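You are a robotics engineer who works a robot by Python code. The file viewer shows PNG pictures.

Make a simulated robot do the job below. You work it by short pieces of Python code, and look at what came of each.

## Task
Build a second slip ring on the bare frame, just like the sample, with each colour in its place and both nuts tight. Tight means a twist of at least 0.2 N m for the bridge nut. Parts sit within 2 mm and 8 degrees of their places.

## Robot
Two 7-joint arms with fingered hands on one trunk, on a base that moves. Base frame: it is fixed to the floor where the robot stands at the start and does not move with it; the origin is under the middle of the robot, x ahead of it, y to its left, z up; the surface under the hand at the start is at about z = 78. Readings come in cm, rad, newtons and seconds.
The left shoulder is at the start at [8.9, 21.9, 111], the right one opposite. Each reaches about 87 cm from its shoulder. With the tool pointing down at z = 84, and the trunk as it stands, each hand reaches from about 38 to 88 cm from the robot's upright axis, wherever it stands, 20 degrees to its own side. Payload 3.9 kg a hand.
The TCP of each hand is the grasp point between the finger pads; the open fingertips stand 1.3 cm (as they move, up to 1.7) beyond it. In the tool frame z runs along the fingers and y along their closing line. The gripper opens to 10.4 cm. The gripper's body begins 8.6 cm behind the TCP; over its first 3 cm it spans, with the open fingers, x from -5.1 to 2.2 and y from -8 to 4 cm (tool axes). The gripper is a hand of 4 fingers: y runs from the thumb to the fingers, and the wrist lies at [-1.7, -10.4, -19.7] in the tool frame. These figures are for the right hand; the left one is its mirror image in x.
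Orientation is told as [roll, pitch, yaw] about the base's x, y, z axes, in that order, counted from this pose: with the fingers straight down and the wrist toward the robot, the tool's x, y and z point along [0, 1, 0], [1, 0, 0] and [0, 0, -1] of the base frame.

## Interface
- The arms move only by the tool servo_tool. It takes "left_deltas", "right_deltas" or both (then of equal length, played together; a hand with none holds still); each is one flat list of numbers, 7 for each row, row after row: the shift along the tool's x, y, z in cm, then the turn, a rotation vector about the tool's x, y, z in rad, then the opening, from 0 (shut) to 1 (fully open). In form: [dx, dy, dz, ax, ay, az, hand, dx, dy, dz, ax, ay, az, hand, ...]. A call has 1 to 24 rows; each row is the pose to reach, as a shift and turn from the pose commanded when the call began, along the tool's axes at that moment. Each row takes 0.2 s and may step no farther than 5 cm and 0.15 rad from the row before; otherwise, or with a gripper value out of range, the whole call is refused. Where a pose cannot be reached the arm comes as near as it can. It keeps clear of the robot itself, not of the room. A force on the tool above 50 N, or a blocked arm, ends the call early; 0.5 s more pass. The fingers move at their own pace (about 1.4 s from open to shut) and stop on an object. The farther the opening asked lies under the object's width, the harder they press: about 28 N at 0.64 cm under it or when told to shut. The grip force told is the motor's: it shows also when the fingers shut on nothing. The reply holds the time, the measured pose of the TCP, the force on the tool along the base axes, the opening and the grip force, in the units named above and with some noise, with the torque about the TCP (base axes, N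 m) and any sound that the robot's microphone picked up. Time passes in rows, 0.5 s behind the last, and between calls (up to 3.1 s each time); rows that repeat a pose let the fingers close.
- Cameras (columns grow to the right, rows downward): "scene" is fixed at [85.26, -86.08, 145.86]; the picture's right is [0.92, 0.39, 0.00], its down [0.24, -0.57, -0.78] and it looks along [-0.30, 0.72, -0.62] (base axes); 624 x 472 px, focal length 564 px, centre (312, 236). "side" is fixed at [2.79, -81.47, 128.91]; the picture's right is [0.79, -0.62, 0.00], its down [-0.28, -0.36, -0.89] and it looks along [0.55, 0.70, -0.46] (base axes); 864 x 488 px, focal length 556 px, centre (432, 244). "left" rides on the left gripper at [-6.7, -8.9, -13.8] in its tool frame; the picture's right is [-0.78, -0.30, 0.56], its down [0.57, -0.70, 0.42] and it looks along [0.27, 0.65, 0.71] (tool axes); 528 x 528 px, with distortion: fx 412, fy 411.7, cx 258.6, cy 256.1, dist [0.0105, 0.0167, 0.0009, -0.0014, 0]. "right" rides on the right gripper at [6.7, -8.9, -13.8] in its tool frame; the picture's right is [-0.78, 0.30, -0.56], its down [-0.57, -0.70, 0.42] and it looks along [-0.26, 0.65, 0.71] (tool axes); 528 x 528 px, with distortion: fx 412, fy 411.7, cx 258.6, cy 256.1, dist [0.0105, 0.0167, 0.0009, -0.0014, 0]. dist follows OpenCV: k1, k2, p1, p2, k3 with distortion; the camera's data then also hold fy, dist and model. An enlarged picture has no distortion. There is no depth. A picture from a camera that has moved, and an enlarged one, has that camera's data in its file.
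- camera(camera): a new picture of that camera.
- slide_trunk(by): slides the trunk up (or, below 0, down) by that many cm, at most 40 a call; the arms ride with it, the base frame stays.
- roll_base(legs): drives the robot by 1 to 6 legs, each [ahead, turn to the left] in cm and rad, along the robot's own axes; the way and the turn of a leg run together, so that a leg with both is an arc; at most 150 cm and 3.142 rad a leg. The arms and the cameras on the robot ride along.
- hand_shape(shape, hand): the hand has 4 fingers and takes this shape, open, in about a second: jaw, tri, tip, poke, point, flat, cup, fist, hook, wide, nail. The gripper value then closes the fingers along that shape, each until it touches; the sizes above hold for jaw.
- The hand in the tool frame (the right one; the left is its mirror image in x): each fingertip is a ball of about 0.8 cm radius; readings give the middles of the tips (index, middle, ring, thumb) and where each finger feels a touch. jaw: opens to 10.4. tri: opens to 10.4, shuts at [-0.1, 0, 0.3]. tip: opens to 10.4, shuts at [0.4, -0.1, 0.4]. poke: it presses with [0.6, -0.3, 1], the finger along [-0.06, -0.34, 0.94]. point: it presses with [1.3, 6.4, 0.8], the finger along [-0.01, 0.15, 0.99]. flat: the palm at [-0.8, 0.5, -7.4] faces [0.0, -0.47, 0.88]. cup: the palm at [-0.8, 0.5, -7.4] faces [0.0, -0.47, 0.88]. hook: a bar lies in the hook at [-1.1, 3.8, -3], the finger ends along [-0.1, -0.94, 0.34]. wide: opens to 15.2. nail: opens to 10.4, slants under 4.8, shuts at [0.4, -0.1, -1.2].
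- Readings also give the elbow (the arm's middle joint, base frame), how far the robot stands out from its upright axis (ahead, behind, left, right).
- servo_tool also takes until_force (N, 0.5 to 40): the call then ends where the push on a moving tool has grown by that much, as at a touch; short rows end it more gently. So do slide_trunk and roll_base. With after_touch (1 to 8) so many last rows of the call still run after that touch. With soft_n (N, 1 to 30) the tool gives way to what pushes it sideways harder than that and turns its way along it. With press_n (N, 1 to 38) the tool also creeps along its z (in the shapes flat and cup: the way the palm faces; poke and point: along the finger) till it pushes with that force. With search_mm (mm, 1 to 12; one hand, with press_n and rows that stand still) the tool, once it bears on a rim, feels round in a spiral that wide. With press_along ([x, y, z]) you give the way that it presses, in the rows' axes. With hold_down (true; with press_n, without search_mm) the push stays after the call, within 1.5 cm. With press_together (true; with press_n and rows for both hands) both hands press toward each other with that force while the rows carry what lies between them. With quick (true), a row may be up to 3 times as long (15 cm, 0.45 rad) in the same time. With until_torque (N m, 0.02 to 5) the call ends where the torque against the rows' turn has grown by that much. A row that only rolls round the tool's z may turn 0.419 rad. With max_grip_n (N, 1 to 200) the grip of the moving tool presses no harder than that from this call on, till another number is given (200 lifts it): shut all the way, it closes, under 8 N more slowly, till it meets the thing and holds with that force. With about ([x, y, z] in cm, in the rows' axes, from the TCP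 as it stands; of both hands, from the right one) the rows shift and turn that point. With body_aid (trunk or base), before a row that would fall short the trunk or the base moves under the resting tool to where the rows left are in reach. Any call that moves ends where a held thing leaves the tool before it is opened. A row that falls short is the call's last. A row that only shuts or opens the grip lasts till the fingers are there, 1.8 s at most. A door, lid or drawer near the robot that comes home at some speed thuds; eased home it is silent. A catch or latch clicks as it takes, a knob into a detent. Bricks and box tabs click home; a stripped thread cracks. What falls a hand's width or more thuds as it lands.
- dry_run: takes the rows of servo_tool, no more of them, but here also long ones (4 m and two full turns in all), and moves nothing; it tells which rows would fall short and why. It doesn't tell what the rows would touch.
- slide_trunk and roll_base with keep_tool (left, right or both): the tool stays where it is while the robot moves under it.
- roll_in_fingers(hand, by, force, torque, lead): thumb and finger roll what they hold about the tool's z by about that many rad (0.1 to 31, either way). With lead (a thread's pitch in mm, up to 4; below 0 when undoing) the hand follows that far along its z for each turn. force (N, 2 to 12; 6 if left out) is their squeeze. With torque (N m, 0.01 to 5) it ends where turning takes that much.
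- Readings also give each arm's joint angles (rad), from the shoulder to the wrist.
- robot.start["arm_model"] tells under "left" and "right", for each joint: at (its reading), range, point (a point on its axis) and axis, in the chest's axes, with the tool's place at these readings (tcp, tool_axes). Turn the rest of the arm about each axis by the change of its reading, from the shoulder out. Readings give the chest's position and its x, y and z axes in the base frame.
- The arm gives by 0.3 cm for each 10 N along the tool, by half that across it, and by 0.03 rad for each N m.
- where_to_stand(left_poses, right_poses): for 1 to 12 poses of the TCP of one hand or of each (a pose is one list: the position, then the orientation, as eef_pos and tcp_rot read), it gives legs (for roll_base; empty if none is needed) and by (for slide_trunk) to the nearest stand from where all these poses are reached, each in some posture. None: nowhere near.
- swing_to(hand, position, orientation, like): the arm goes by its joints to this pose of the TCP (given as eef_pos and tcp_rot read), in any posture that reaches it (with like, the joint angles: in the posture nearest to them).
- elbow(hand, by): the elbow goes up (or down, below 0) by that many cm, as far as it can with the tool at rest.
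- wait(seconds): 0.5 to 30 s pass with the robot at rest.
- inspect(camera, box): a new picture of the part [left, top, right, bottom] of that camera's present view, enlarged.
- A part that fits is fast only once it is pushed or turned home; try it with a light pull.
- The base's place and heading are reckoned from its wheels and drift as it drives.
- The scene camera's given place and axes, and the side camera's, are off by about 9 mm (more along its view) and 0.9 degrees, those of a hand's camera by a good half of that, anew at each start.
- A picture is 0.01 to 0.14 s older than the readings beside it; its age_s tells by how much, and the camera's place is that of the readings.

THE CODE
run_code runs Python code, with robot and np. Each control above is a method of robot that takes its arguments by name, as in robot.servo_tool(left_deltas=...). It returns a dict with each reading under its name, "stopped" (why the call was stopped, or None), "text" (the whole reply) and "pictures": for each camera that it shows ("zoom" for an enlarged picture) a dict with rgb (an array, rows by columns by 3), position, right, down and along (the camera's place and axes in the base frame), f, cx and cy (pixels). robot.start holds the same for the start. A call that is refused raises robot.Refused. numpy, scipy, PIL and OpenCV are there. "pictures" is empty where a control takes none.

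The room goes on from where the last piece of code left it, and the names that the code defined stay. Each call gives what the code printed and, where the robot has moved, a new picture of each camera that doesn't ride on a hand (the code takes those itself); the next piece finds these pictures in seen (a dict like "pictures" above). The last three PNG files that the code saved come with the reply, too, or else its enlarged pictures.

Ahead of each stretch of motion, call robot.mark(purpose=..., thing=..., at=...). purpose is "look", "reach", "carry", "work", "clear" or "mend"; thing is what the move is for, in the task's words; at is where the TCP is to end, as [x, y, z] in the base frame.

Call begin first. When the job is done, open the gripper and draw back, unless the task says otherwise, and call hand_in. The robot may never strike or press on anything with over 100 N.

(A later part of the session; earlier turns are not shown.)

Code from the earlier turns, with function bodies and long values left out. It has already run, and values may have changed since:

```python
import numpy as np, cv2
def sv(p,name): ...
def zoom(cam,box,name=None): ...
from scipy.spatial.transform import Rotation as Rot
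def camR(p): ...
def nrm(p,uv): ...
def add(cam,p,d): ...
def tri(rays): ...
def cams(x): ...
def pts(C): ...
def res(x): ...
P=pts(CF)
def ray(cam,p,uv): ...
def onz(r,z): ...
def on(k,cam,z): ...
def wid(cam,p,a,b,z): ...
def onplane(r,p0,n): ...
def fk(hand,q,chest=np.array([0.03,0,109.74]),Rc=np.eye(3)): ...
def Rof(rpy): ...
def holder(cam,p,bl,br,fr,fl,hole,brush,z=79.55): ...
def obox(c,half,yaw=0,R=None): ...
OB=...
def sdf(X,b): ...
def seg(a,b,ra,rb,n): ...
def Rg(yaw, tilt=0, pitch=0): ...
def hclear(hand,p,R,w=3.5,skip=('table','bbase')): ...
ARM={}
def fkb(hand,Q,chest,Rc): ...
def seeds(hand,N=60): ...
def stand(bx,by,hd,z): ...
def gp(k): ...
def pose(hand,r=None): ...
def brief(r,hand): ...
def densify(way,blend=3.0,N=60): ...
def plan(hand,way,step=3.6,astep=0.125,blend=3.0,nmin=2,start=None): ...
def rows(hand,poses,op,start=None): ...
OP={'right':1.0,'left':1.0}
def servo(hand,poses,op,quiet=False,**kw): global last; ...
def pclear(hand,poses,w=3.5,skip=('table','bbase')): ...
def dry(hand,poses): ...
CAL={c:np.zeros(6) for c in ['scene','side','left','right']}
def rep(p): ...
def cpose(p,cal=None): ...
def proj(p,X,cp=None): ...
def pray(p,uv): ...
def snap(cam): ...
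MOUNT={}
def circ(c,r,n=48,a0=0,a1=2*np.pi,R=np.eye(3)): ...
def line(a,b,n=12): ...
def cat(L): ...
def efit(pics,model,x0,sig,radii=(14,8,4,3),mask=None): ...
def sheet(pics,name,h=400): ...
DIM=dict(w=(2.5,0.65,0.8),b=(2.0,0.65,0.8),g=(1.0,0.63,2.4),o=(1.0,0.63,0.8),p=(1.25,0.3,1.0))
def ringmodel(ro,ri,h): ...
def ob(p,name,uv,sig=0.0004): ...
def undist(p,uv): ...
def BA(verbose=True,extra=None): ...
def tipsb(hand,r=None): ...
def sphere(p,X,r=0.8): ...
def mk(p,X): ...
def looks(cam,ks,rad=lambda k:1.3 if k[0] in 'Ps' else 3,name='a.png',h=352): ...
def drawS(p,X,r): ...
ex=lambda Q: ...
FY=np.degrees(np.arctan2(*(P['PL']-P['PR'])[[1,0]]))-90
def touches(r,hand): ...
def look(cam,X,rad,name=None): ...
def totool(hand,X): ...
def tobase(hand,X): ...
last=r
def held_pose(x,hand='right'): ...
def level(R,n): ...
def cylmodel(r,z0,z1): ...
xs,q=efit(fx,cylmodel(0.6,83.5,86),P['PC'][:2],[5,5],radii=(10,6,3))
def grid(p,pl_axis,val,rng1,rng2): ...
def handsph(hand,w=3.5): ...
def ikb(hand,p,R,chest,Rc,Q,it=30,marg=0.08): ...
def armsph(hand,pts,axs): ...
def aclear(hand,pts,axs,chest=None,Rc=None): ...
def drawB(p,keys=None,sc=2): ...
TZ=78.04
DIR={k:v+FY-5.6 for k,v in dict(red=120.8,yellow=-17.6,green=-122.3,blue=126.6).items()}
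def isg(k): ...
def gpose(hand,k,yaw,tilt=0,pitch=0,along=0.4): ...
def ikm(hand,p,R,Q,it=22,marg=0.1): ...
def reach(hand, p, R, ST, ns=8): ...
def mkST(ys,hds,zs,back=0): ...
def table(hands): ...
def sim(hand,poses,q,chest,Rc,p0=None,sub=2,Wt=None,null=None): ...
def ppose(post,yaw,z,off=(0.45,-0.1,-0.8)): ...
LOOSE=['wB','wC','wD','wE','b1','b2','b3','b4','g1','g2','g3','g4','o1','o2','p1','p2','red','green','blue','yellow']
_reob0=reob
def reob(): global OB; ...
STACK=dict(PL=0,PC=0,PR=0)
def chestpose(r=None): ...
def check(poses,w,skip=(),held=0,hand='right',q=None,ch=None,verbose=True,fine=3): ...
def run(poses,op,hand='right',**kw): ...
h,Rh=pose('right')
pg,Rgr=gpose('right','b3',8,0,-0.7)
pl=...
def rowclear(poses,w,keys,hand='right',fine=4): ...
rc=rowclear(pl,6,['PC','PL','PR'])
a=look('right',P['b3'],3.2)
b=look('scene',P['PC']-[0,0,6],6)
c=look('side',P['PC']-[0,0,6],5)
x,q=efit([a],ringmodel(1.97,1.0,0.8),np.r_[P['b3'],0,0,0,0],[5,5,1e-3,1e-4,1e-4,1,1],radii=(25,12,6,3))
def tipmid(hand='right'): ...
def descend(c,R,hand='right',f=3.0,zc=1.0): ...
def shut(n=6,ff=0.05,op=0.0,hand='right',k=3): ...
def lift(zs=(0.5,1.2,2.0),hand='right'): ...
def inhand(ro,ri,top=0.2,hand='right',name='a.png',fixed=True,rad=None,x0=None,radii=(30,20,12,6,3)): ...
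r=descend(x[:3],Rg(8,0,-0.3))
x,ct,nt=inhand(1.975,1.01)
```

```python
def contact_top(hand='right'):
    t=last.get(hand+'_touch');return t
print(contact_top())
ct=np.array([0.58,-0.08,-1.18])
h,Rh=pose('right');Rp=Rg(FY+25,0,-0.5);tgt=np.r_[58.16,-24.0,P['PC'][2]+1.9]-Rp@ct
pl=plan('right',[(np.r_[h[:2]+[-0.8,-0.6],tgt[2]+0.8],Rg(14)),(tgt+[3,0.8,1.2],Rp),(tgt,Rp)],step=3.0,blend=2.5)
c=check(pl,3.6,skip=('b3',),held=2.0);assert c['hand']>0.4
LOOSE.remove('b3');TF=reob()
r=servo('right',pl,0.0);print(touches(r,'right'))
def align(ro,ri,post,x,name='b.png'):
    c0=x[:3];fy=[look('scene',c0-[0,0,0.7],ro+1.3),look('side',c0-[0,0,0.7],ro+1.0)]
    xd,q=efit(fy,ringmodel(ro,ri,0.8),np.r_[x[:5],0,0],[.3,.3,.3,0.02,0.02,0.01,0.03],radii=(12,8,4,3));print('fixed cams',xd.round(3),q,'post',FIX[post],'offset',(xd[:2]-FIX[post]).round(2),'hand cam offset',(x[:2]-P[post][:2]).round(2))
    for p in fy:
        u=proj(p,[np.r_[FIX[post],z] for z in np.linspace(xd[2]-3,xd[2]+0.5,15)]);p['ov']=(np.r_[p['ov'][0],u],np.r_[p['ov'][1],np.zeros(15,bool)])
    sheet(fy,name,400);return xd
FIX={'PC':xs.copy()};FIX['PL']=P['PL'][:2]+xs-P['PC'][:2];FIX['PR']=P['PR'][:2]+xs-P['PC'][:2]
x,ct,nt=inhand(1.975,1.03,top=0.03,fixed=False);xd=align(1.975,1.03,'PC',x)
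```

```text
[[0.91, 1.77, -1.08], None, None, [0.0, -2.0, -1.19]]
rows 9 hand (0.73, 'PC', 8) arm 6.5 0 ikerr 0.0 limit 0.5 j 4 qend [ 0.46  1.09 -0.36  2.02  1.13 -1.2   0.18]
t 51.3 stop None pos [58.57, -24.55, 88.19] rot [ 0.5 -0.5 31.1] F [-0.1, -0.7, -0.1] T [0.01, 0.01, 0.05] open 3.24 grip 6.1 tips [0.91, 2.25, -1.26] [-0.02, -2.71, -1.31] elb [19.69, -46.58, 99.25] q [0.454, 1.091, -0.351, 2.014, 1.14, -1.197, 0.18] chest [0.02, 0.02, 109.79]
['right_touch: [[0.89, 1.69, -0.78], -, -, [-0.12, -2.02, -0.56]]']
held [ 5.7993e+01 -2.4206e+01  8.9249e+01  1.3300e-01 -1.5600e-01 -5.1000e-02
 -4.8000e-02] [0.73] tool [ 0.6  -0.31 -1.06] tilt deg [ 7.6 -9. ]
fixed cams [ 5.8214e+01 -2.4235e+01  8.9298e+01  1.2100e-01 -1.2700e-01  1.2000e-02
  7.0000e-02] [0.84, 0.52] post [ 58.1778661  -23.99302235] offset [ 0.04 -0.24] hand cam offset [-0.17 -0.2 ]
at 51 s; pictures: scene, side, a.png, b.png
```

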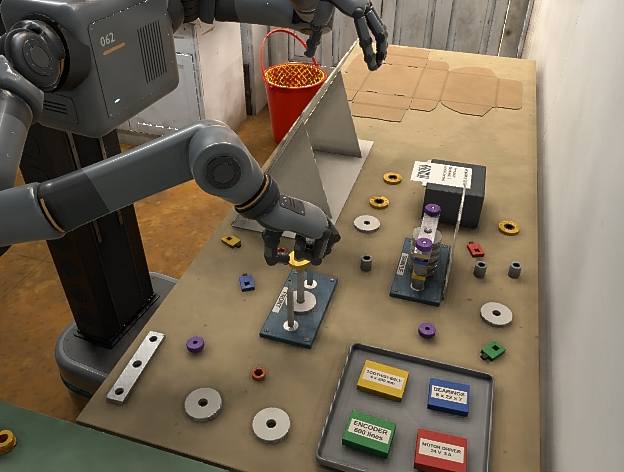

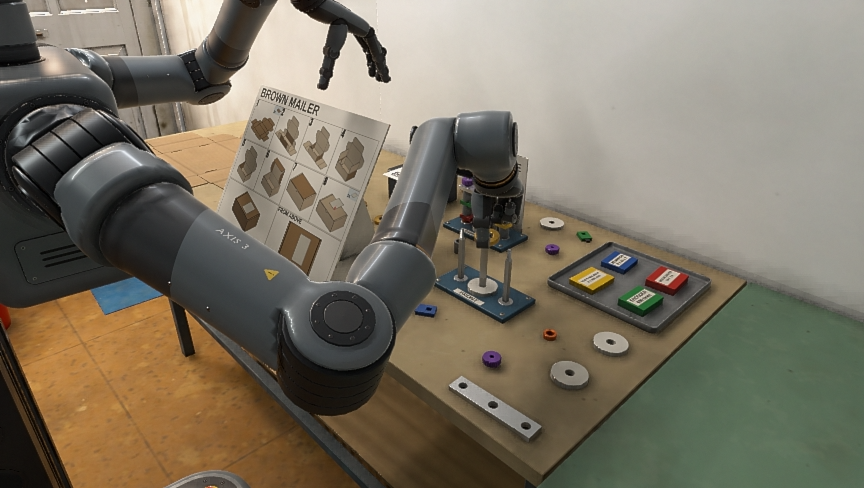

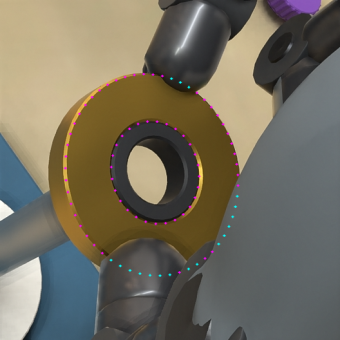

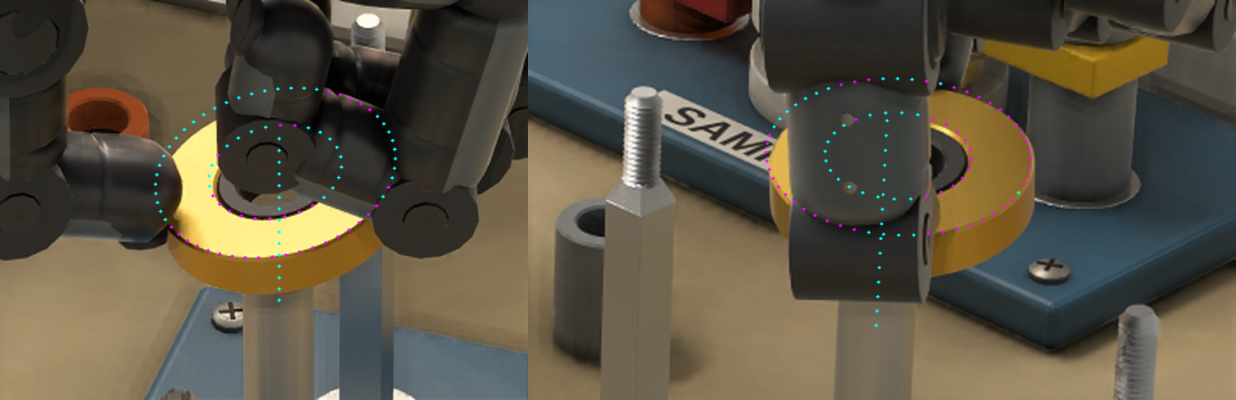

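```python
def ringmodel2(ro,rs,h,ch=0.05):
    # silhouette (far top rim, near bottom rim), near top rim and inner circles
    def m(x,o):
        R=Rot.from_rotvec([x[3],x[4],0]).as_matrix();v=R.T@(o-x[:3]);a=np.arctan2(v[1],v[0]);n=R[:,2]
        L=[circ(x[:3]-n*ch*0.6,ro+x[5]-ch*0.35,30,a+np.pi/2,a+1.5*np.pi,R),circ(x[:3]-n*(h-ch*0.6),ro+x[5]-ch*0.35,22,a-1.35,a+1.35,R),circ(x[:3]-n*ch*0.4,ro+x[5]-ch*0.5,22,a-1.4,a+1.4,R)]
        for r in rs: L.append(circ(x[:3],r+x[6],22,R=R))
        return cat(L)
    return m
c0=x[:3];a=look('right',c0,3.0);b=look('scene',c0,2.6);c=look('side',c0,2.4)
M=ringmodel2(2.0,[1.02,0.68],0.8)
x1,q=efit([a],M,np.r_[x[:5],0,0],[.3,.3,.3,0.2,0.2,0.002,0.02],radii=(14,8,4,3));print(x1.round(3),q,totool('right',x1[:3]))
x2,q=efit([b,c],M,np.r_[x1[:5],0,0],[.3,.3,.3,0.1,0.1,0.002,0.02],radii=(20,12,8,4,3));print(x2.round(3),q)
sheet([a,b,c],'a.png',400)
```

```text
[ 5.8235e+01 -2.4199e+01  8.8965e+01  8.4000e-02 -1.6300e-01  0.0000e+00
 -2.9000e-02] [0.87] [ 0.47958106 -0.09960019 -0.771673  ]
[ 5.8253e+01 -2.4273e+01  8.9223e+01  7.2000e-02 -1.5700e-01  2.0000e-03
  3.1000e-02] [0.66, 0.69]
at 51 s; pictures: a.png
```

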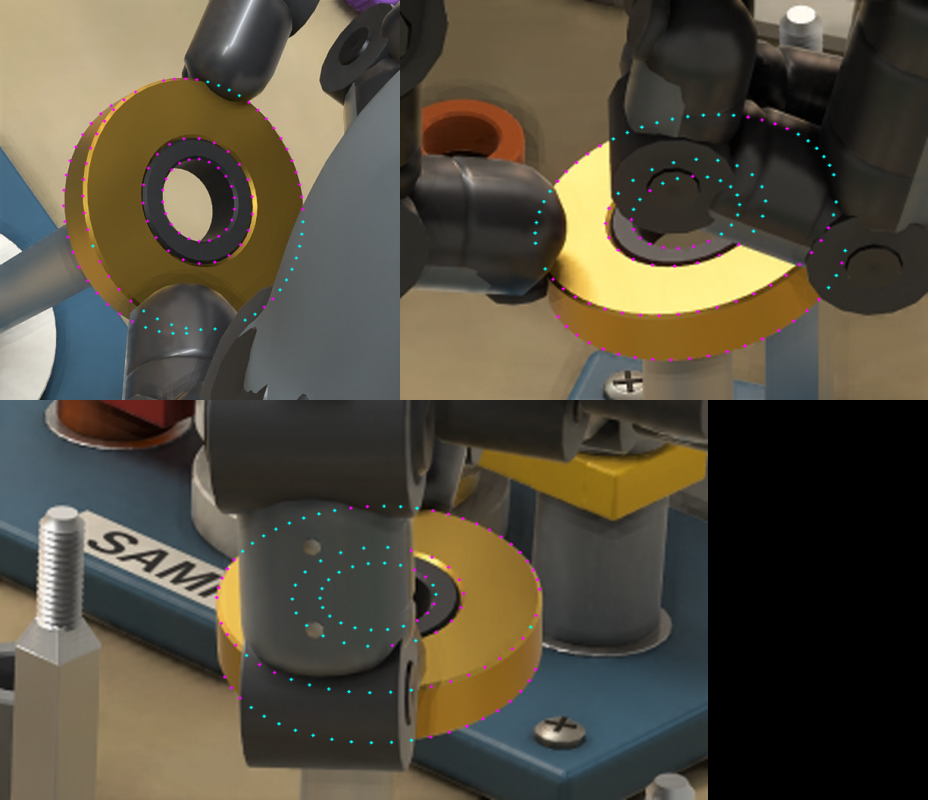

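```python
def insert(c,tilt,dst,depths,f=2.0,dyaw=0,hand='right',first=2):
    # c: point of the held part (base), tilt: its rotation vector from level, dst: wanted xy
    h,Rh=pose(hand);Q=Rot.from_euler('z',dyaw,degrees=True)*Rot.from_rotvec([-tilt[0],-tilt[1],0]);rv=Q.as_rotvec();out=[]
    for i,z in enumerate(depths):
        s=min(1,(i+1)/first);Rq=Rot.from_rotvec(rv*s).as_matrix();cc=c+np.r_[(np.array(dst)-c[:2])*s,-z]
        out.append((cc+Rq@(h-c),Rq@Rh))
    r=servo(hand,out,0.0,until_force=f);print(touches(r,hand),'went down',round(h[2]-pose(hand)[0][2],2));return r
ct=totool('right',x2[:3])
r=insert(x2[:3],[0.075,-0.158],FIX['PC'],[0.1,0.3,0.7,1.0,1.3,1.7,2.2,2.7,3.2,3.6])
c0=tobase('right',ct)
a=look('right',c0+[0,0,0.5],3.5);b=look('scene',c0,4);c=look('side',c0,3.5);sheet([a,b,c],'a.png',340)
```

```text
t 53.6 stop None pos [58.33, -24.33, 84.66] rot [ 1.5  9.6 31.3] F [-1.1, -0.6, -0.8] T [0.02, 0.01, 0.01] open 3.24 grip 5.8 tips [0.91, 2.25, -1.26] [-0.02, -2.71, -1.31] elb [22.61, -45.1, 98.6] q [0.567, 1.037, -0.483, 1.897, 1.152, -1.321, 0.176] chest [0.02, 0.01, 109.79]
['right_touch: [[0.88, 1.62, -0.8], -, -, [-0.15, -2.08, -0.49]]'] went down 3.53
at 54 s; pictures: scene, side, a.png
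```

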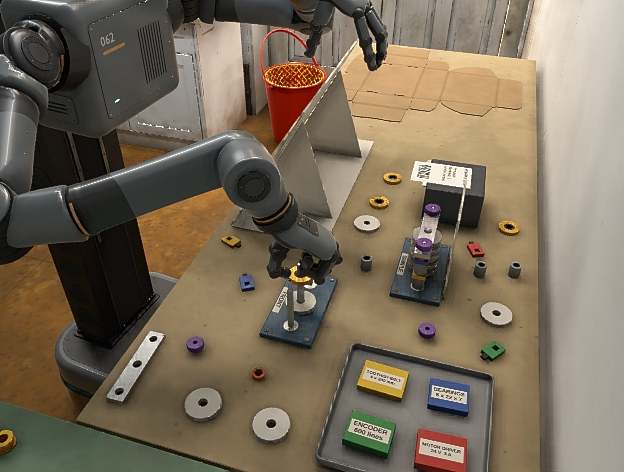

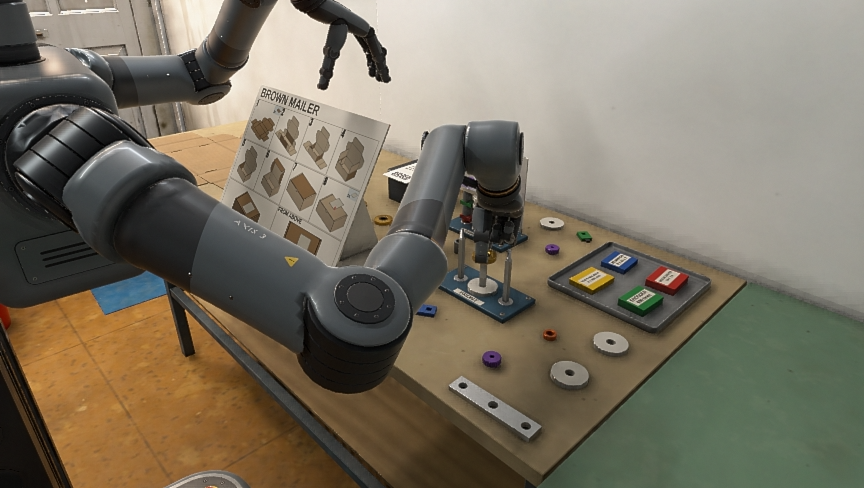

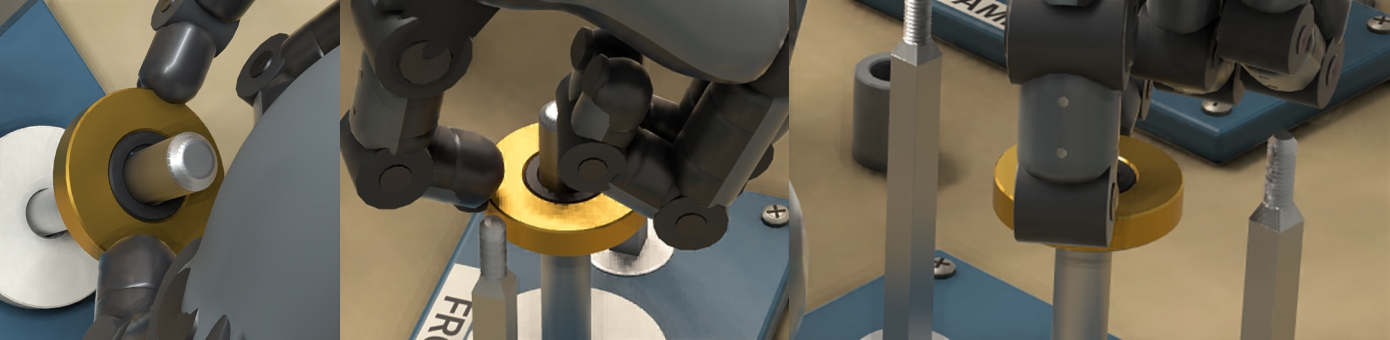

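```python
def release_and_go(thing,wopen,k,kthing,way,wpre,skip=(),hold=2,step=3.6,blend=2.5,minh=0.3,mina=1.0,rise=90.0,do=True,Rrise=None):
    h,Rh=pose('right');pl=plan('right',[(np.r_[h[:2],rise],Rh if Rrise is None else Rrise)]+way,blend=blend,step=step)
    c=check(pl,max(wpre,3),skip=(k,)+tuple(skip));print(rowclear(pl,max(wpre,3),['PC','PL','PR']))
    if not do: return pl,c
    assert c['hand']>minh and c['arm']>mina and c['err']<0.1
    robot.mark(purpose='clear',thing=thing,at=[float(h[0]),float(h[1]),rise])
    servo('right',[(h,Rh)]*hold,wopen/10.4,quiet=True)
    robot.mark(purpose='reach',thing=kthing,at=[float(v) for v in way[-1][0]-[0,0,2]])
    r=run(pl,[wopen/10.4]*2+[wpre/10.4]*(len(pl)-2));print('gap',round(tipmid()[1],2),r['right_fingertips'])
    return pl,c
def locate(k,M,ro,z=None,name='a.png',post=None,radii=(25,14,8,4,3),zsig=0.15):
    z=P[k][2] if z is None else z;a=look('right',np.r_[P[k][:2],z],ro*1.35+0.6)
    x,q=efit([a],M,np.r_[P[k][:2],z,0,0,0,0],[1,1,zsig,1e-4,1e-4,0.002,0.03],radii=radii);print(k,x.round(3),q,'was',P[k].round(2))
    ps=[a]+([look('scene',np.r_[P[post][:2],82.5],6),look('side',np.r_[P[post][:2],82.5],5.5)] if post else []);sheet(ps,name,340);return x
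STACK['PC']=1.6;TF=reob()
pg,Rgr=gpose('right','o1',35,0,-0.3)
pl,c=release_and_go('brass ring',5.2,'o1','orange spacer',[(np.r_[pg[:2]+[1.5,-2.5],90.3],Rg(35)),(pg+[0,0,5],Rgr),(pg+[0,0,2.0],Rgr)],3.0,rise=90.3,Rrise=Rg(31,0,3))
x=locate('o1',ringmodel2(1.0,[0.65],0.8,0.04),1.0,post='PC')
```

```text
rows 10 hand (0.56, 'PC', 0) arm 9.2 9 ikerr 0.0 limit 0.18 j 4 qend [ 0.32  0.98 -0.64  2.28  0.71 -1.14  0.45]
[0.6, 0.7, 1.9, 1.8, 2.8, 4.3, 3.5, 3.6, 4.2, 4.1]
t 57.7 stop None pos [49.56, -12.94, 79.83] rot [-0.6 -0.2 35. ] F [0.2, -1.1, -0.3] T [-0.02, 0.03, 0.01] open 2.99 grip 0.0 tips [0.87, 2.27, -1.11] [0.12, -2.37, -1.21] elb [17.15, -44.89, 94.05] q [0.312, 0.977, -0.637, 2.281, 0.698, -1.141, 0.454] chest [0.0, 0.03, 109.79]
gap 3.1 [[0.87, 2.27, -1.11], [-1.03, -0.29, -4.53], [-3.0, -0.72, -5.45], [0.12, -2.37, -1.21]]
o1 [ 4.9150e+01 -1.2697e+01  7.8681e+01 -0.0000e+00  0.0000e+00  0.0000e+00
  6.0000e-03] [0.68] was [ 49.18 -12.58  78.79]
at 58 s; pictures: scene, side, a.png
```

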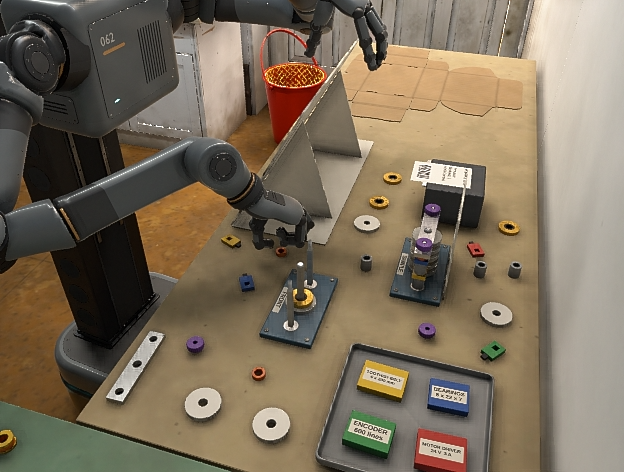

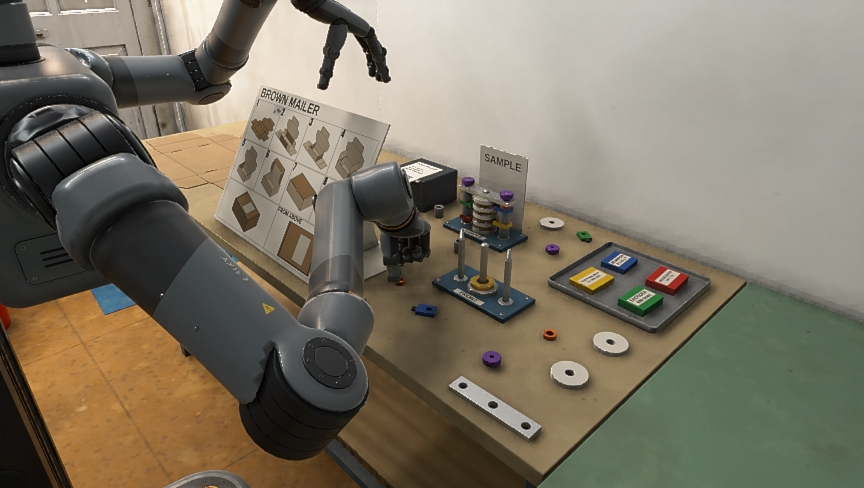

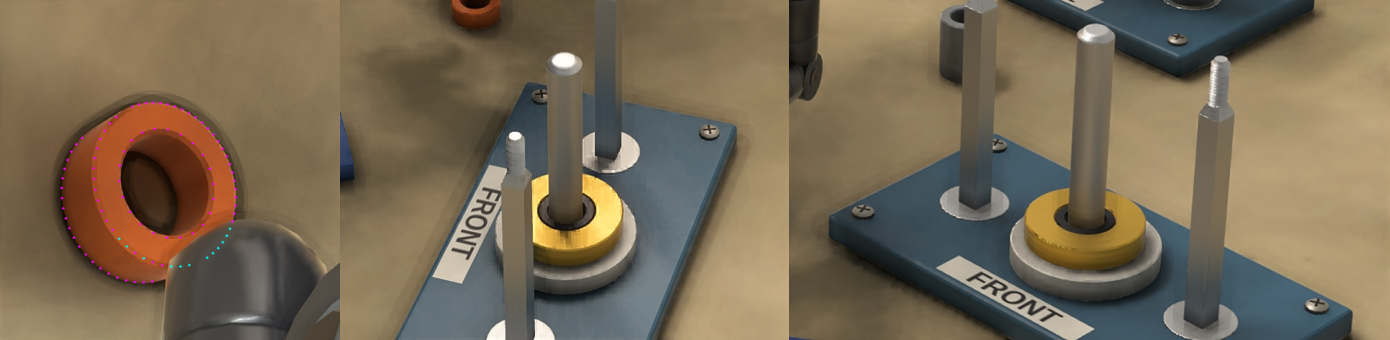

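```python
def carry(k,thing,post,yaw,way,ro,ct,above=1.7,step=3.0,blend=2.5,minh=0.3,mina=1.0,do=True,R=None,skip=(),w=None):
    h,Rh=pose('right');Rp=Rg(yaw,0,-0.3) if R is None else R;tgt=np.r_[P[post][:2],P[post][2]+above]-Rp@ct
    st=(h+[0,0,1.0],Rh)
    pl=[(h+[0,0,0.35],Rh),st]+plan('right',[w_(tgt,Rp) if callable(w_) else w_ for w_ in way]+[(tgt,Rp)],step=step,blend=blend,start=st)
    c=check(pl,w or 2*ro-0.3,skip=(k,)+tuple(skip),held=ro)
    if not do: return pl,c
    assert c['hand']>minh and c['arm']>mina and c['err']<0.1
    if k in LOOSE: LOOSE.remove(k)
    reob();robot.mark(purpose='carry',thing=thing,at=[float(v) for v in tgt-[0,0,4]])
    r=run(pl,0.0);print(touches(r,'right'),'gap',round(tipmid()[1],2));return pl,c
def measure_held(M,ro,post,top,name='a.png',zs=0.25):
    c0=tobase('right',tipmid()[0])+[0,0,top];a=look('right',c0,ro*1.3+0.7);b=look('scene',c0-[0,0,0.6],ro+1.4);c=look('side',c0-[0,0,0.6],ro+1.2)
    x1,q=efit([a],M,np.r_[c0,0,0,0,0],[.3,.3,zs,0.2,0.2,0.002,0.02],radii=(30,20,12,8,4,3));print('hand ',x1.round(3),q,'tool',totool('right',x1[:3]).round(2),'offset',(x1[:2]-P[post][:2]).round(2))
    x2,q=efit([b,c],M,np.r_[x1[:5],0,0],[.3,.3,.3,0.05,0.05,0.002,0.02],radii=(20,12,8,4,3));print('fixed',x2.round(3),q,'offset',(x2[:2]-FIX[post]).round(2))
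    for p in (b,c):
        u=proj(p,[np.r_[FIX[post],z] for z in np.linspace(x2[2]-3,x2[2]+0.5,12)]);p['ov']=(np.r_[p['ov'][0],u],np.r_[p['ov'][1],np.zeros(12,bool)])
    sheet([a,b,c],name,350);return x1,x2
r=descend(x[:3],Rg(35,0,-0.3),zc=0.9)
assert r['stopped'] and (tipsb('right')[[0,3],2]-TZ).max()<1.25
shut(5);assert tipmid()[1]>1.3
h,Rh=pose('right')
pl,c=carry('o1','orange spacer','PL',31,[(np.r_[h[:2]+[1,-0.8],90.0],Rg(33)),lambda t,R:(t+[-2.5,1.5,1.0],R)],1.0,np.r_[tipmid()[0][:2],-1.1])
MO=ringmodel2(1.0,[0.65],0.8,0.04);x1,x2=measure_held(MO,1.0,'PL',-0.1)
```

```text
t 59.9 stop stopped in row 8 (right hand): the force on the tool changed by as much as was asked; the commanded pose now lies on the row's line, as far along as the tool got pos [49.43, -13.09, 77.55] rot [ 0.2 -0.7 35. ] F [0.4, 0.0, 1.3] T [-0.04, 0.0, 0.02] open 2.98 grip 0.0 tips [0.87, 2.27, -1.11] [0.12, -2.37, -1.21] elb [16.47, -44.7, 93.42] q [0.278, 0.962, -0.658, 2.244, 0.663, -1.082, 0.436] chest [0.0, 0.02, 109.79]
['right_touch: [-, -, -, [0.59, -1.84, -0.35]]'] ball heights [0.65 0.69] off [-0.05 -0.03]
t 61.8 stop None pos [49.5, -12.93, 77.5] rot [ 0.2 -0.7 35. ] F [-0.8, 1.3, 2.8] T [0.01, 0.02, 0.02] open 1.37 grip 4.6 tips [0.82, 1.27, -1.16] [0.06, -1.89, -1.32] elb [16.47, -44.7, 93.42] q [0.278, 0.96, -0.66, 2.244, 0.66, -1.082, 0.438] chest [-0.02, 0.03, 109.79]
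['right_touch: [[0.67, 0.67, -0.98], -, -, [0.19, -1.26, -1.1]]'] gap 1.65
rows 11 hand (0.44, 'PL', 10) arm 8.7 0 ikerr 0.0 limit 0.17 j 4 qend [ 0.54  1.02 -0.45  2.06  1.04 -1.25  0.32]
t 64.5 stop None pos [58.21, -19.37, 88.92] rot [ 0.3 -0.3 31.2] F [-0.3, 0.3, 0.8] T [-0.01, 0.01, -0.02] open 1.28 grip 4.8 tips [0.82, 1.27, -1.16] [0.06, -1.89, -1.32] elb [21.82, -44.75, 98.37] q [0.543, 1.019, -0.447, 2.056, 1.045, -1.25, 0.305] chest [0.0, 0.02, 109.79]
['right_touch: [[0.75, 0.6, -1.1], -, -, [0.11, -1.11, -1.24]]'] gap 1.65
hand  [ 5.7910e+01 -1.9035e+01  8.9923e+01  5.0000e-03 -4.3000e-02  1.0000e-03
 -4.4000e-02] [0.68] tool [ 0.45 -0.08 -1.  ] offset [ 0.28 -0.  ]
fixed [ 5.7916e+01 -1.8993e+01  9.0155e+01 -1.1000e-02 -5.2000e-02 -1.0000e-03
 -1.0000e-02] [0.85, 0.77] offset [0.27 0.03]
at 64 s; pictures: scene, side, a.png
```

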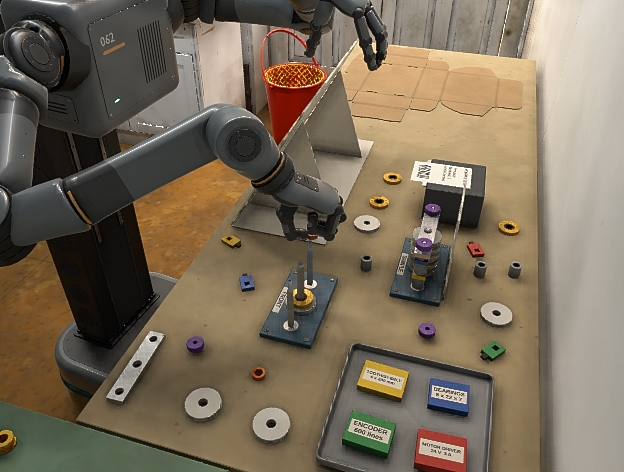

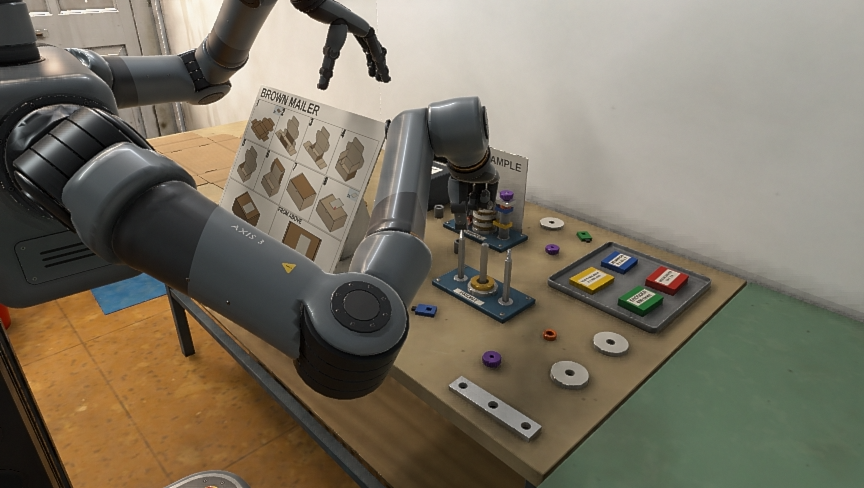

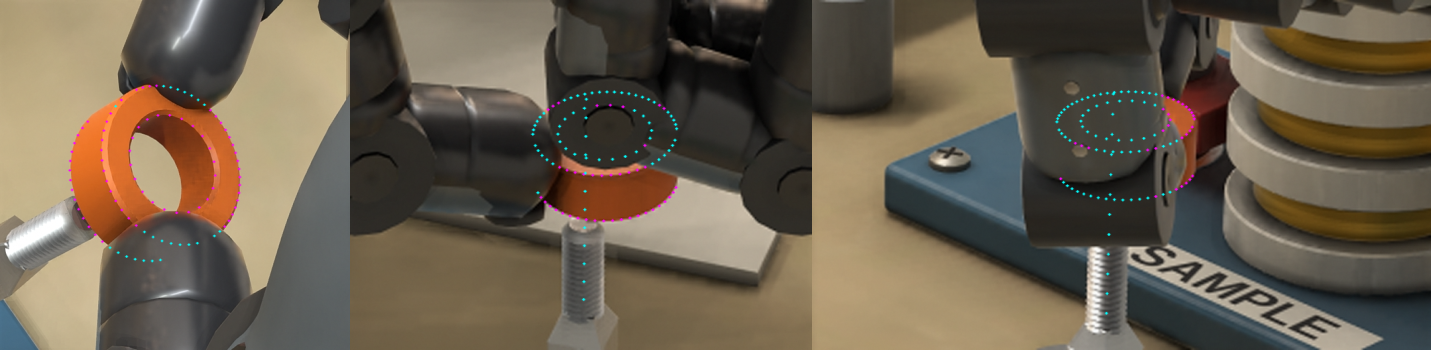

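```python
r=insert(x2[:3],(x1[3:5]+x2[3:5])/2,FIX['PL'],[0.2,0.5,1.0,1.5,2.0,2.5,3.0,3.5,4.0,4.5,5.0,5.4])
c0=tobase('right',tipmid()[0])
a=look('right',c0+[0,0,0.5],3.0);b=look('scene',c0,4);c=look('side',c0,3.5);sheet([a,b,c],'a.png',300)
```

```text
t 66.8 stop stopped in row 9 (right hand): the force on the tool changed by as much as was asked; the commanded pose now lies on the row's line, as far along as the tool got pos [57.87, -19.3, 86.21] rot [ 1.4  1.8 31.2] F [1.4, 0.6, 0.1] T [-0.01, 0.01, -0.02] open 1.28 grip 5.6 tips [0.78, 1.25, -1.01] [0.06, -1.89, -1.32] elb [21.75, -44.8, 97.58] q [0.52, 1.004, -0.476, 2.032, 1.037, -1.237, 0.297] chest [0.05, 0.05, 109.79]
['right_touch: [[0.58, 0.68, -0.93], -, -, [0.02, -1.16, -1.06]]'] went down 2.71
at 67 s; pictures: scene, side, a.png
```

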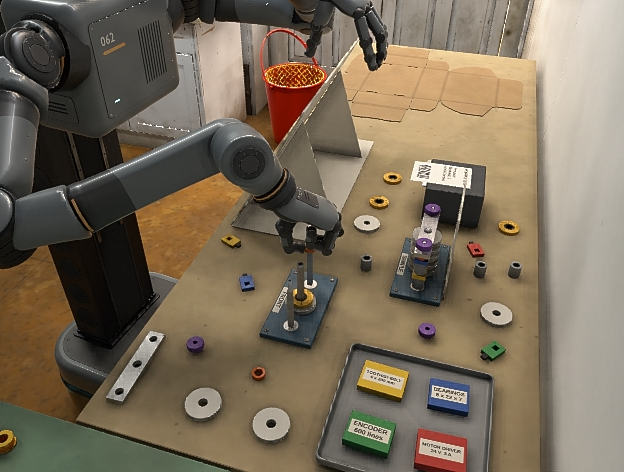

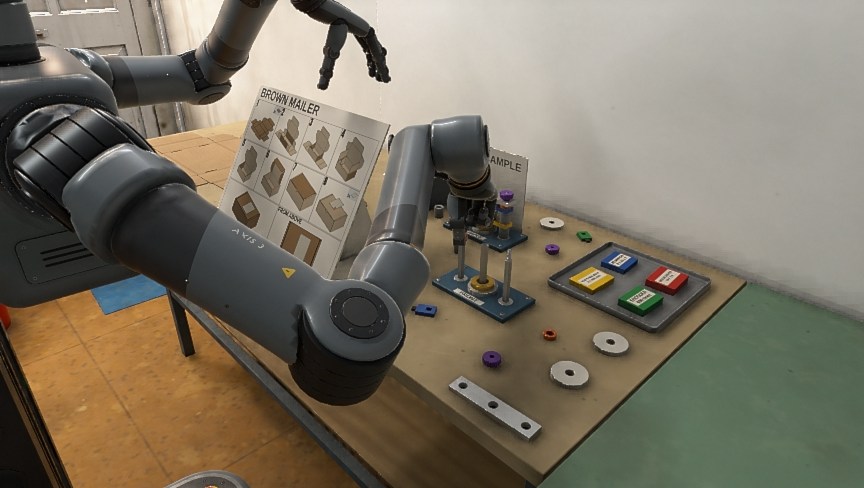

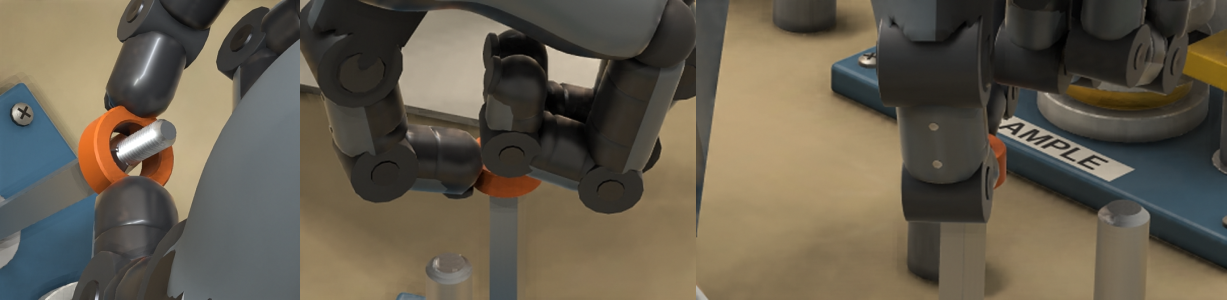

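```python
h,Rh=pose('right');d=np.array([0.14,0.05,0])
r=servo('right',[(h+d+[0,0,-z],Rh) for z in (0.2,0.6,1.1,1.6,2.1,2.6)],0.0,until_force=3.0);print(touches(r,'right'))
c0=tobase('right',tipmid()[0])
a=look('right',c0+[0,0,0.5],3.0);b=look('scene',c0,4);c=look('side',c0,3.5);sheet([a,b,c],'a.png',300)
```

```text
t 68.3 stop None pos [57.99, -19.49, 83.58] rot [ 1.4  1.8 31.2] F [0.1, -0.1, 0.4] T [-0.01, 0.04, 0.03] open 1.28 grip 5.1 tips [0.78, 1.25, -1.01] [0.13, -1.87, -1.31] elb [21.27, -44.58, 96.66] q [0.489, 0.984, -0.508, 2.007, 0.995, -1.192, 0.281] chest [0.01, 0.02, 109.79]
['right_touch: [[0.69, 0.63, -1.04], -, -, [0.2, -1.25, -1.11]]']
at 68 s; pictures: scene, side, a.png
```

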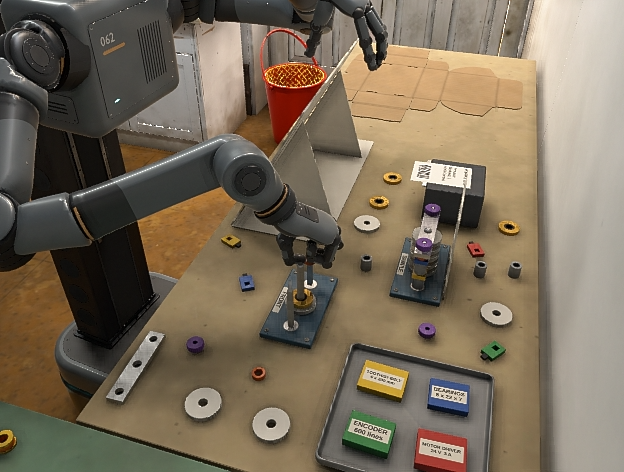

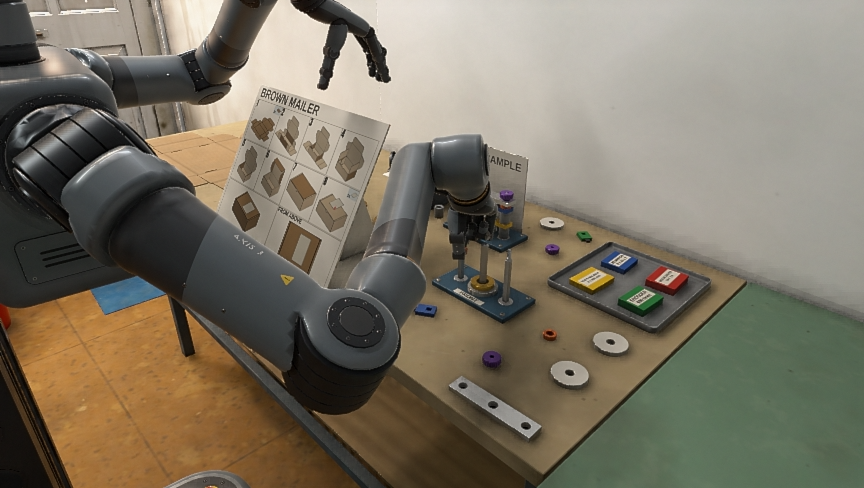

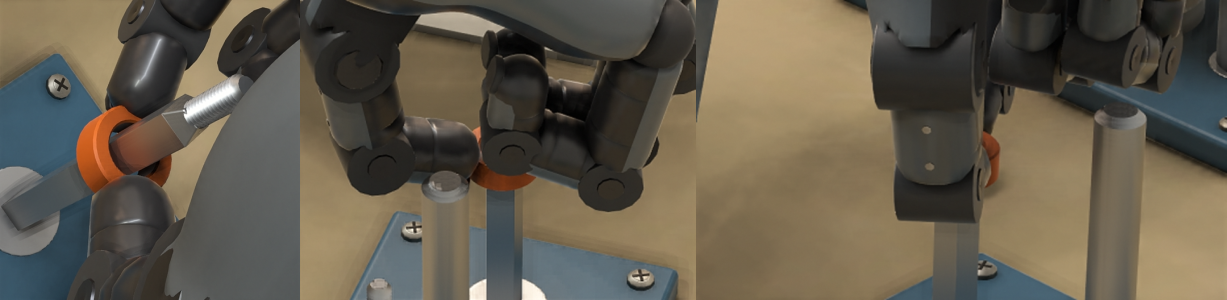

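```python
STACK['PL']=0.8;TF=reob()
print([(y,round(float(hclear('right',*gpose('right','g1',y),3,skip=('table','bbase','g1'))[0]),1)) for y in range(-10,61,10)])
pg,Rgr=gpose('right','g1',25,0,-0.8)
pl,c=release_and_go('orange spacer',3.1,'g1','grey spacer',[(np.r_[pg[:2]+[-1,-1.5],90.5],Rg(26)),(pg+[0,0,5],Rgr),(pg+[0,0,2.4],Rgr)],3.1,rise=90.5,Rrise=Rg(31,0,1),skip=('PL',))
MG=ringmodel2(1.0,[0.65],2.4,0.05);x=locate('g1',MG,1.4,post='PL')
```

```text
[(-10, 0.8), (0, 0.7), (10, 0.8), (20, 1.1), (30, 1.4), (40, 1.3), (50, 0.8), (60, 0.7)]
rows 9 hand (0.48, 'board', 5) arm 2.5 6 ikerr 0.0 limit 0.46 j 4 qend [ 0.72  0.71 -0.75  1.72  0.72 -1.14  0.48]
[0.3, 0.9, 1.1, 2.1, 3.1, 4.5, 5.0, 4.9, 4.1]
t 72.0 stop None pos [65.05, -10.17, 81.1] rot [ 0.4 -0.5 24.6] F [-0.3, 0.6, -1.1] T [-0.02, -0.02, 0.01] open 3.02 grip 0.0 tips [0.91, 2.24, -1.11] [0.07, -2.49, -1.22] elb [28.32, -36.59, 94.69] q [0.724, 0.698, -0.747, 1.714, 0.719, -1.147, 0.489] chest [0.01, 0.03, 109.79]
gap 3.21 [[0.91, 2.24, -1.11], [-1.06, -0.38, -4.61], [-3.01, -0.73, -5.41], [0.07, -2.49, -1.22]]
g1 [ 6.4484e+01 -1.0107e+01  8.0573e+01  0.0000e+00 -0.0000e+00  1.0000e-03
 -5.8000e-02] [0.82] was [ 64.66 -10.11  80.46]
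at 72 s; pictures: scene, side, a.png
```

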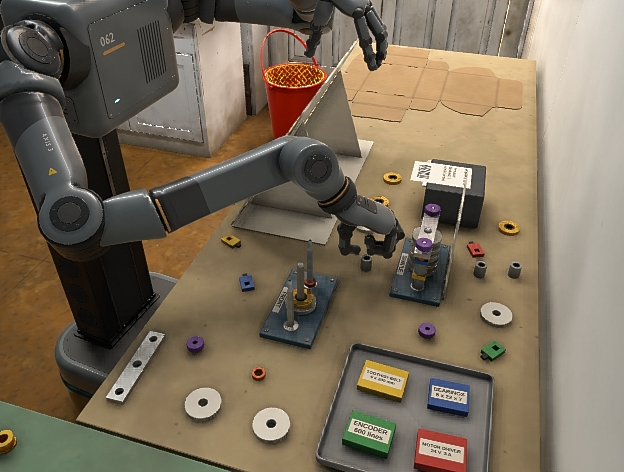

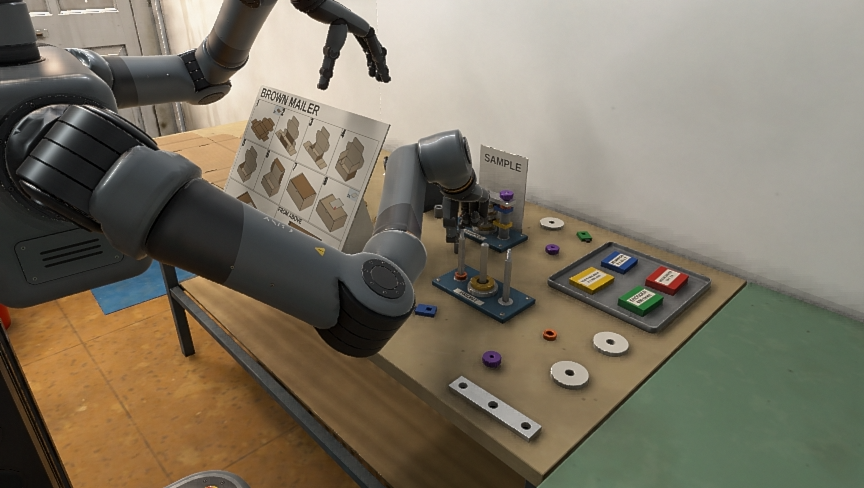

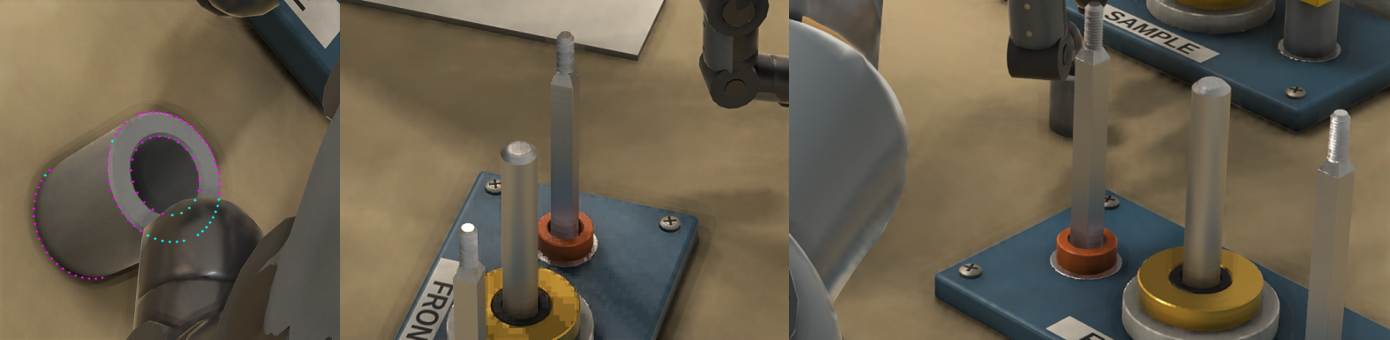

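```python
TZ=77.95
def reproj(p_or_o,X,z): o=p_or_o;return o+(X-o)*(z-o[2])/(X[2]-o[2])
def campos(hand='right'):
    h,Rh=pose(hand);Rm=Rh@MOUNT[hand][1];return h+Rh@MOUNT[hand][0]+Rm@CAL[hand][:3]
cg=reproj(campos(),x[:3],TZ+2.43);print(cg)
def descend_free(c,R,zc,hand='right',f=3.0):
    mid,gap=tipmid(hand);tgt=np.r_[c[:2],TZ+zc]-R@mid;d=pose(hand)[0][2]-tgt[2]
    r=servo(hand,[(tgt+[0,0,z],R) for z in (2.4,1.9,1.4,0.9,0.45,0.15,0) if z<d-0.3],OP[hand],until_force=f)
    t=tipsb(hand);print(touches(r,hand),'ball heights',(t[[0,3],2]-TZ).round(2),'off',((t[0]+t[3])[:2]/2-c[:2]).round(2));return r
r=descend_free(cg,Rg(25,0,-1.3),1.55);assert not r['stopped']
shut(5,ff=0);assert tipmid()[1]>1.3
h,Rh=pose('right')
pl,c=carry('g1','grey spacer','PR',31,[(np.r_[h[:2]+[-0.3,-2.5],85],Rh),(np.r_[h[:2]+[-1.5,-8],90.5],Rg(28)),lambda t,R:(t+[2,3,0.9],R)],1.0,np.r_[tipmid()[0][:2]+[0,0.05],-2.05],above=3.2,R=Rg(31,0,-1.3))
x1,x2=measure_held(MG,1.3,'PR',0.85)
```

```text
[ 64.62330856 -10.13318604  80.38      ]
t 73.9 stop None pos [64.89, -10.72, 78.29] rot [-0.1 -1.5 25.2] F [0.4, -0.2, 0.2] T [0.0, 0.02, 0.0] open 3.02 grip 0.1 tips [0.91, 2.24, -1.11] [0.07, -2.49, -1.22] elb [27.16, -37.01, 93.4] q [0.674, 0.693, -0.766, 1.696, 0.672, -1.077, 0.475] chest [0.0, 0.02, 109.79]
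[] ball heights [1.51 1.49] off [-0.08 -0.21]
t 75.8 stop None pos [64.89, -10.71, 78.3] rot [-0.1 -1.5 25.1] F [-0.1, -0.4, 0.2] T [-0.01, -0.03, -0.01] open 1.34 grip 4.8 tips [0.8, 1.16, -1.14] [0.04, -1.78, -1.3] elb [27.16, -37.01, 93.4] q [0.674, 0.693, -0.766, 1.696, 0.672, -1.077, 0.475] chest [0.01, 0.03, 109.79]
['right_touch: [[0.61, 0.73, -1.15], -, -, [0.18, -1.06, -1.35]]'] gap 1.44
rows 13 hand (0.95, 'PR', 12) arm 3.2 1 ikerr 0.0 limit 0.56 j 4 qend [ 0.42  1.16 -0.27  1.95  1.25 -1.17  0.07]
t 78.9 stop None pos [59.28, -29.2, 89.51] rot [ 0.  -1.1 30.9] F [-0.5, -0.3, -0.4] T [-0.02, 0.01, 0.0] open 1.35 grip 4.5 tips [0.8, 1.16, -1.14] [0.14, -1.78, -1.29] elb [18.61, -47.56, 100.65] q [0.428, 1.166, -0.279, 1.95, 1.253, -1.171, 0.068] chest [0.01, 0.02, 109.85]
['right_touch: [[0.61, 0.7, -1.12], -, -, [0.24, -1.25, -1.27]]'] gap 1.42
hand  [ 5.8860e+01 -2.8906e+01  9.1710e+01 -9.0000e-03 -1.2000e-02  1.0000e-03
 -4.9000e-02] [0.88] tool [ 0.47 -0.17 -2.2 ] offset [0.17 0.07]
fixed [ 5.8784e+01 -2.9010e+01  9.1758e+01 -2.9000e-02 -4.1000e-02  0.0000e+00
 -1.1000e-02] [0.75, 0.67] offset [ 0.08 -0.05]
at 79 s; pictures: scene, side, a.png
```

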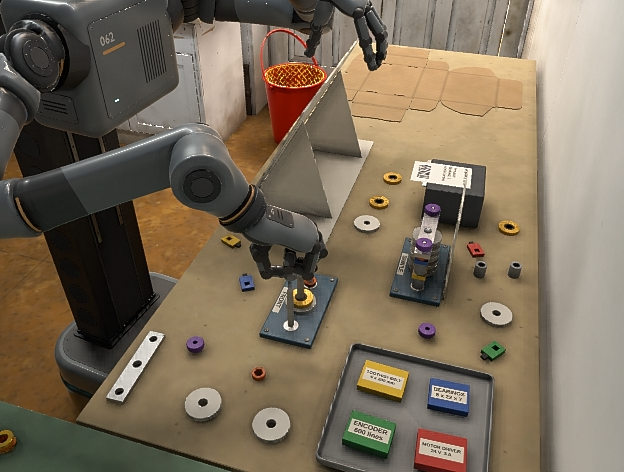

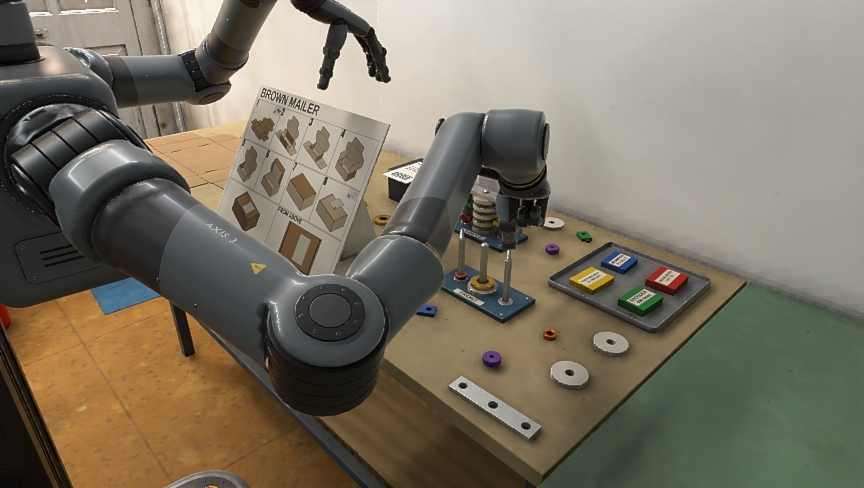

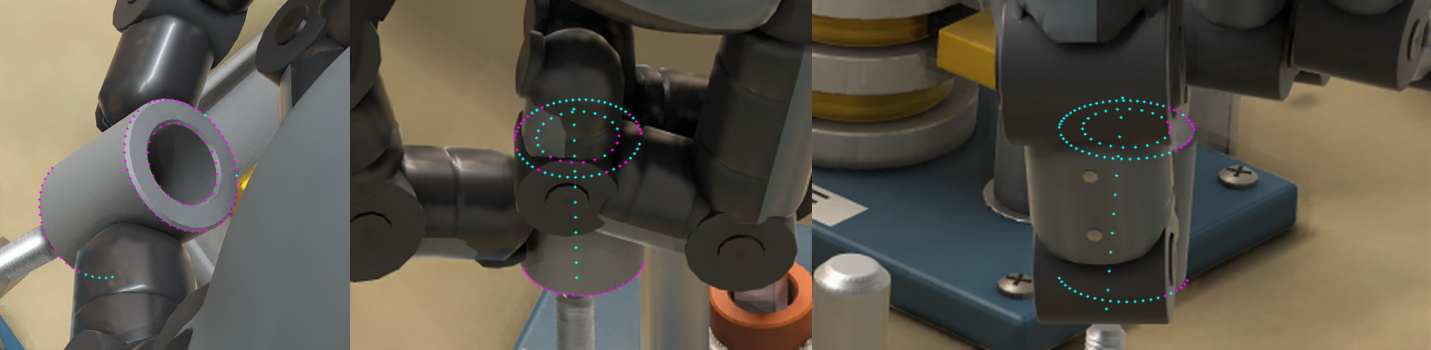

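```python
cb=np.r_[FIX['PR']+[0.16,-0.02],89.3]
r=insert(cb,[-0.01,-0.015],FIX['PR'],[0.2,0.5,1.0,1.5,2.0,2.5,3.0,3.5,4.0,4.5,5.0,5.5,6.0],f=3.0)
c0=tobase('right',tipmid()[0])
a=look('right',c0+[0,0,0.5],3.0);b=look('scene',c0,4);c=look('side',c0,3.5);sheet([a,b,c],'a.png',300)
```

```text
t 81.8 stop None pos [58.98, -29.13, 83.54] rot [ 1.  -0.6 30.9] F [0.8, -0.7, -0.2] T [0.0, 0.01, -0.03] open 1.39 grip 4.4 tips [0.8, 1.16, -1.14] [0.14, -1.78, -1.29] elb [17.57, -47.17, 98.81] q [0.36, 1.112, -0.337, 1.913, 1.187, -1.082, 0.035] chest [0.01, 0.01, 109.85]
['right_touch: [[0.7, 0.58, -0.98], -, -, [0.33, -1.13, -1.26]]'] went down 5.97
at 82 s; pictures: scene, side, a.png
```

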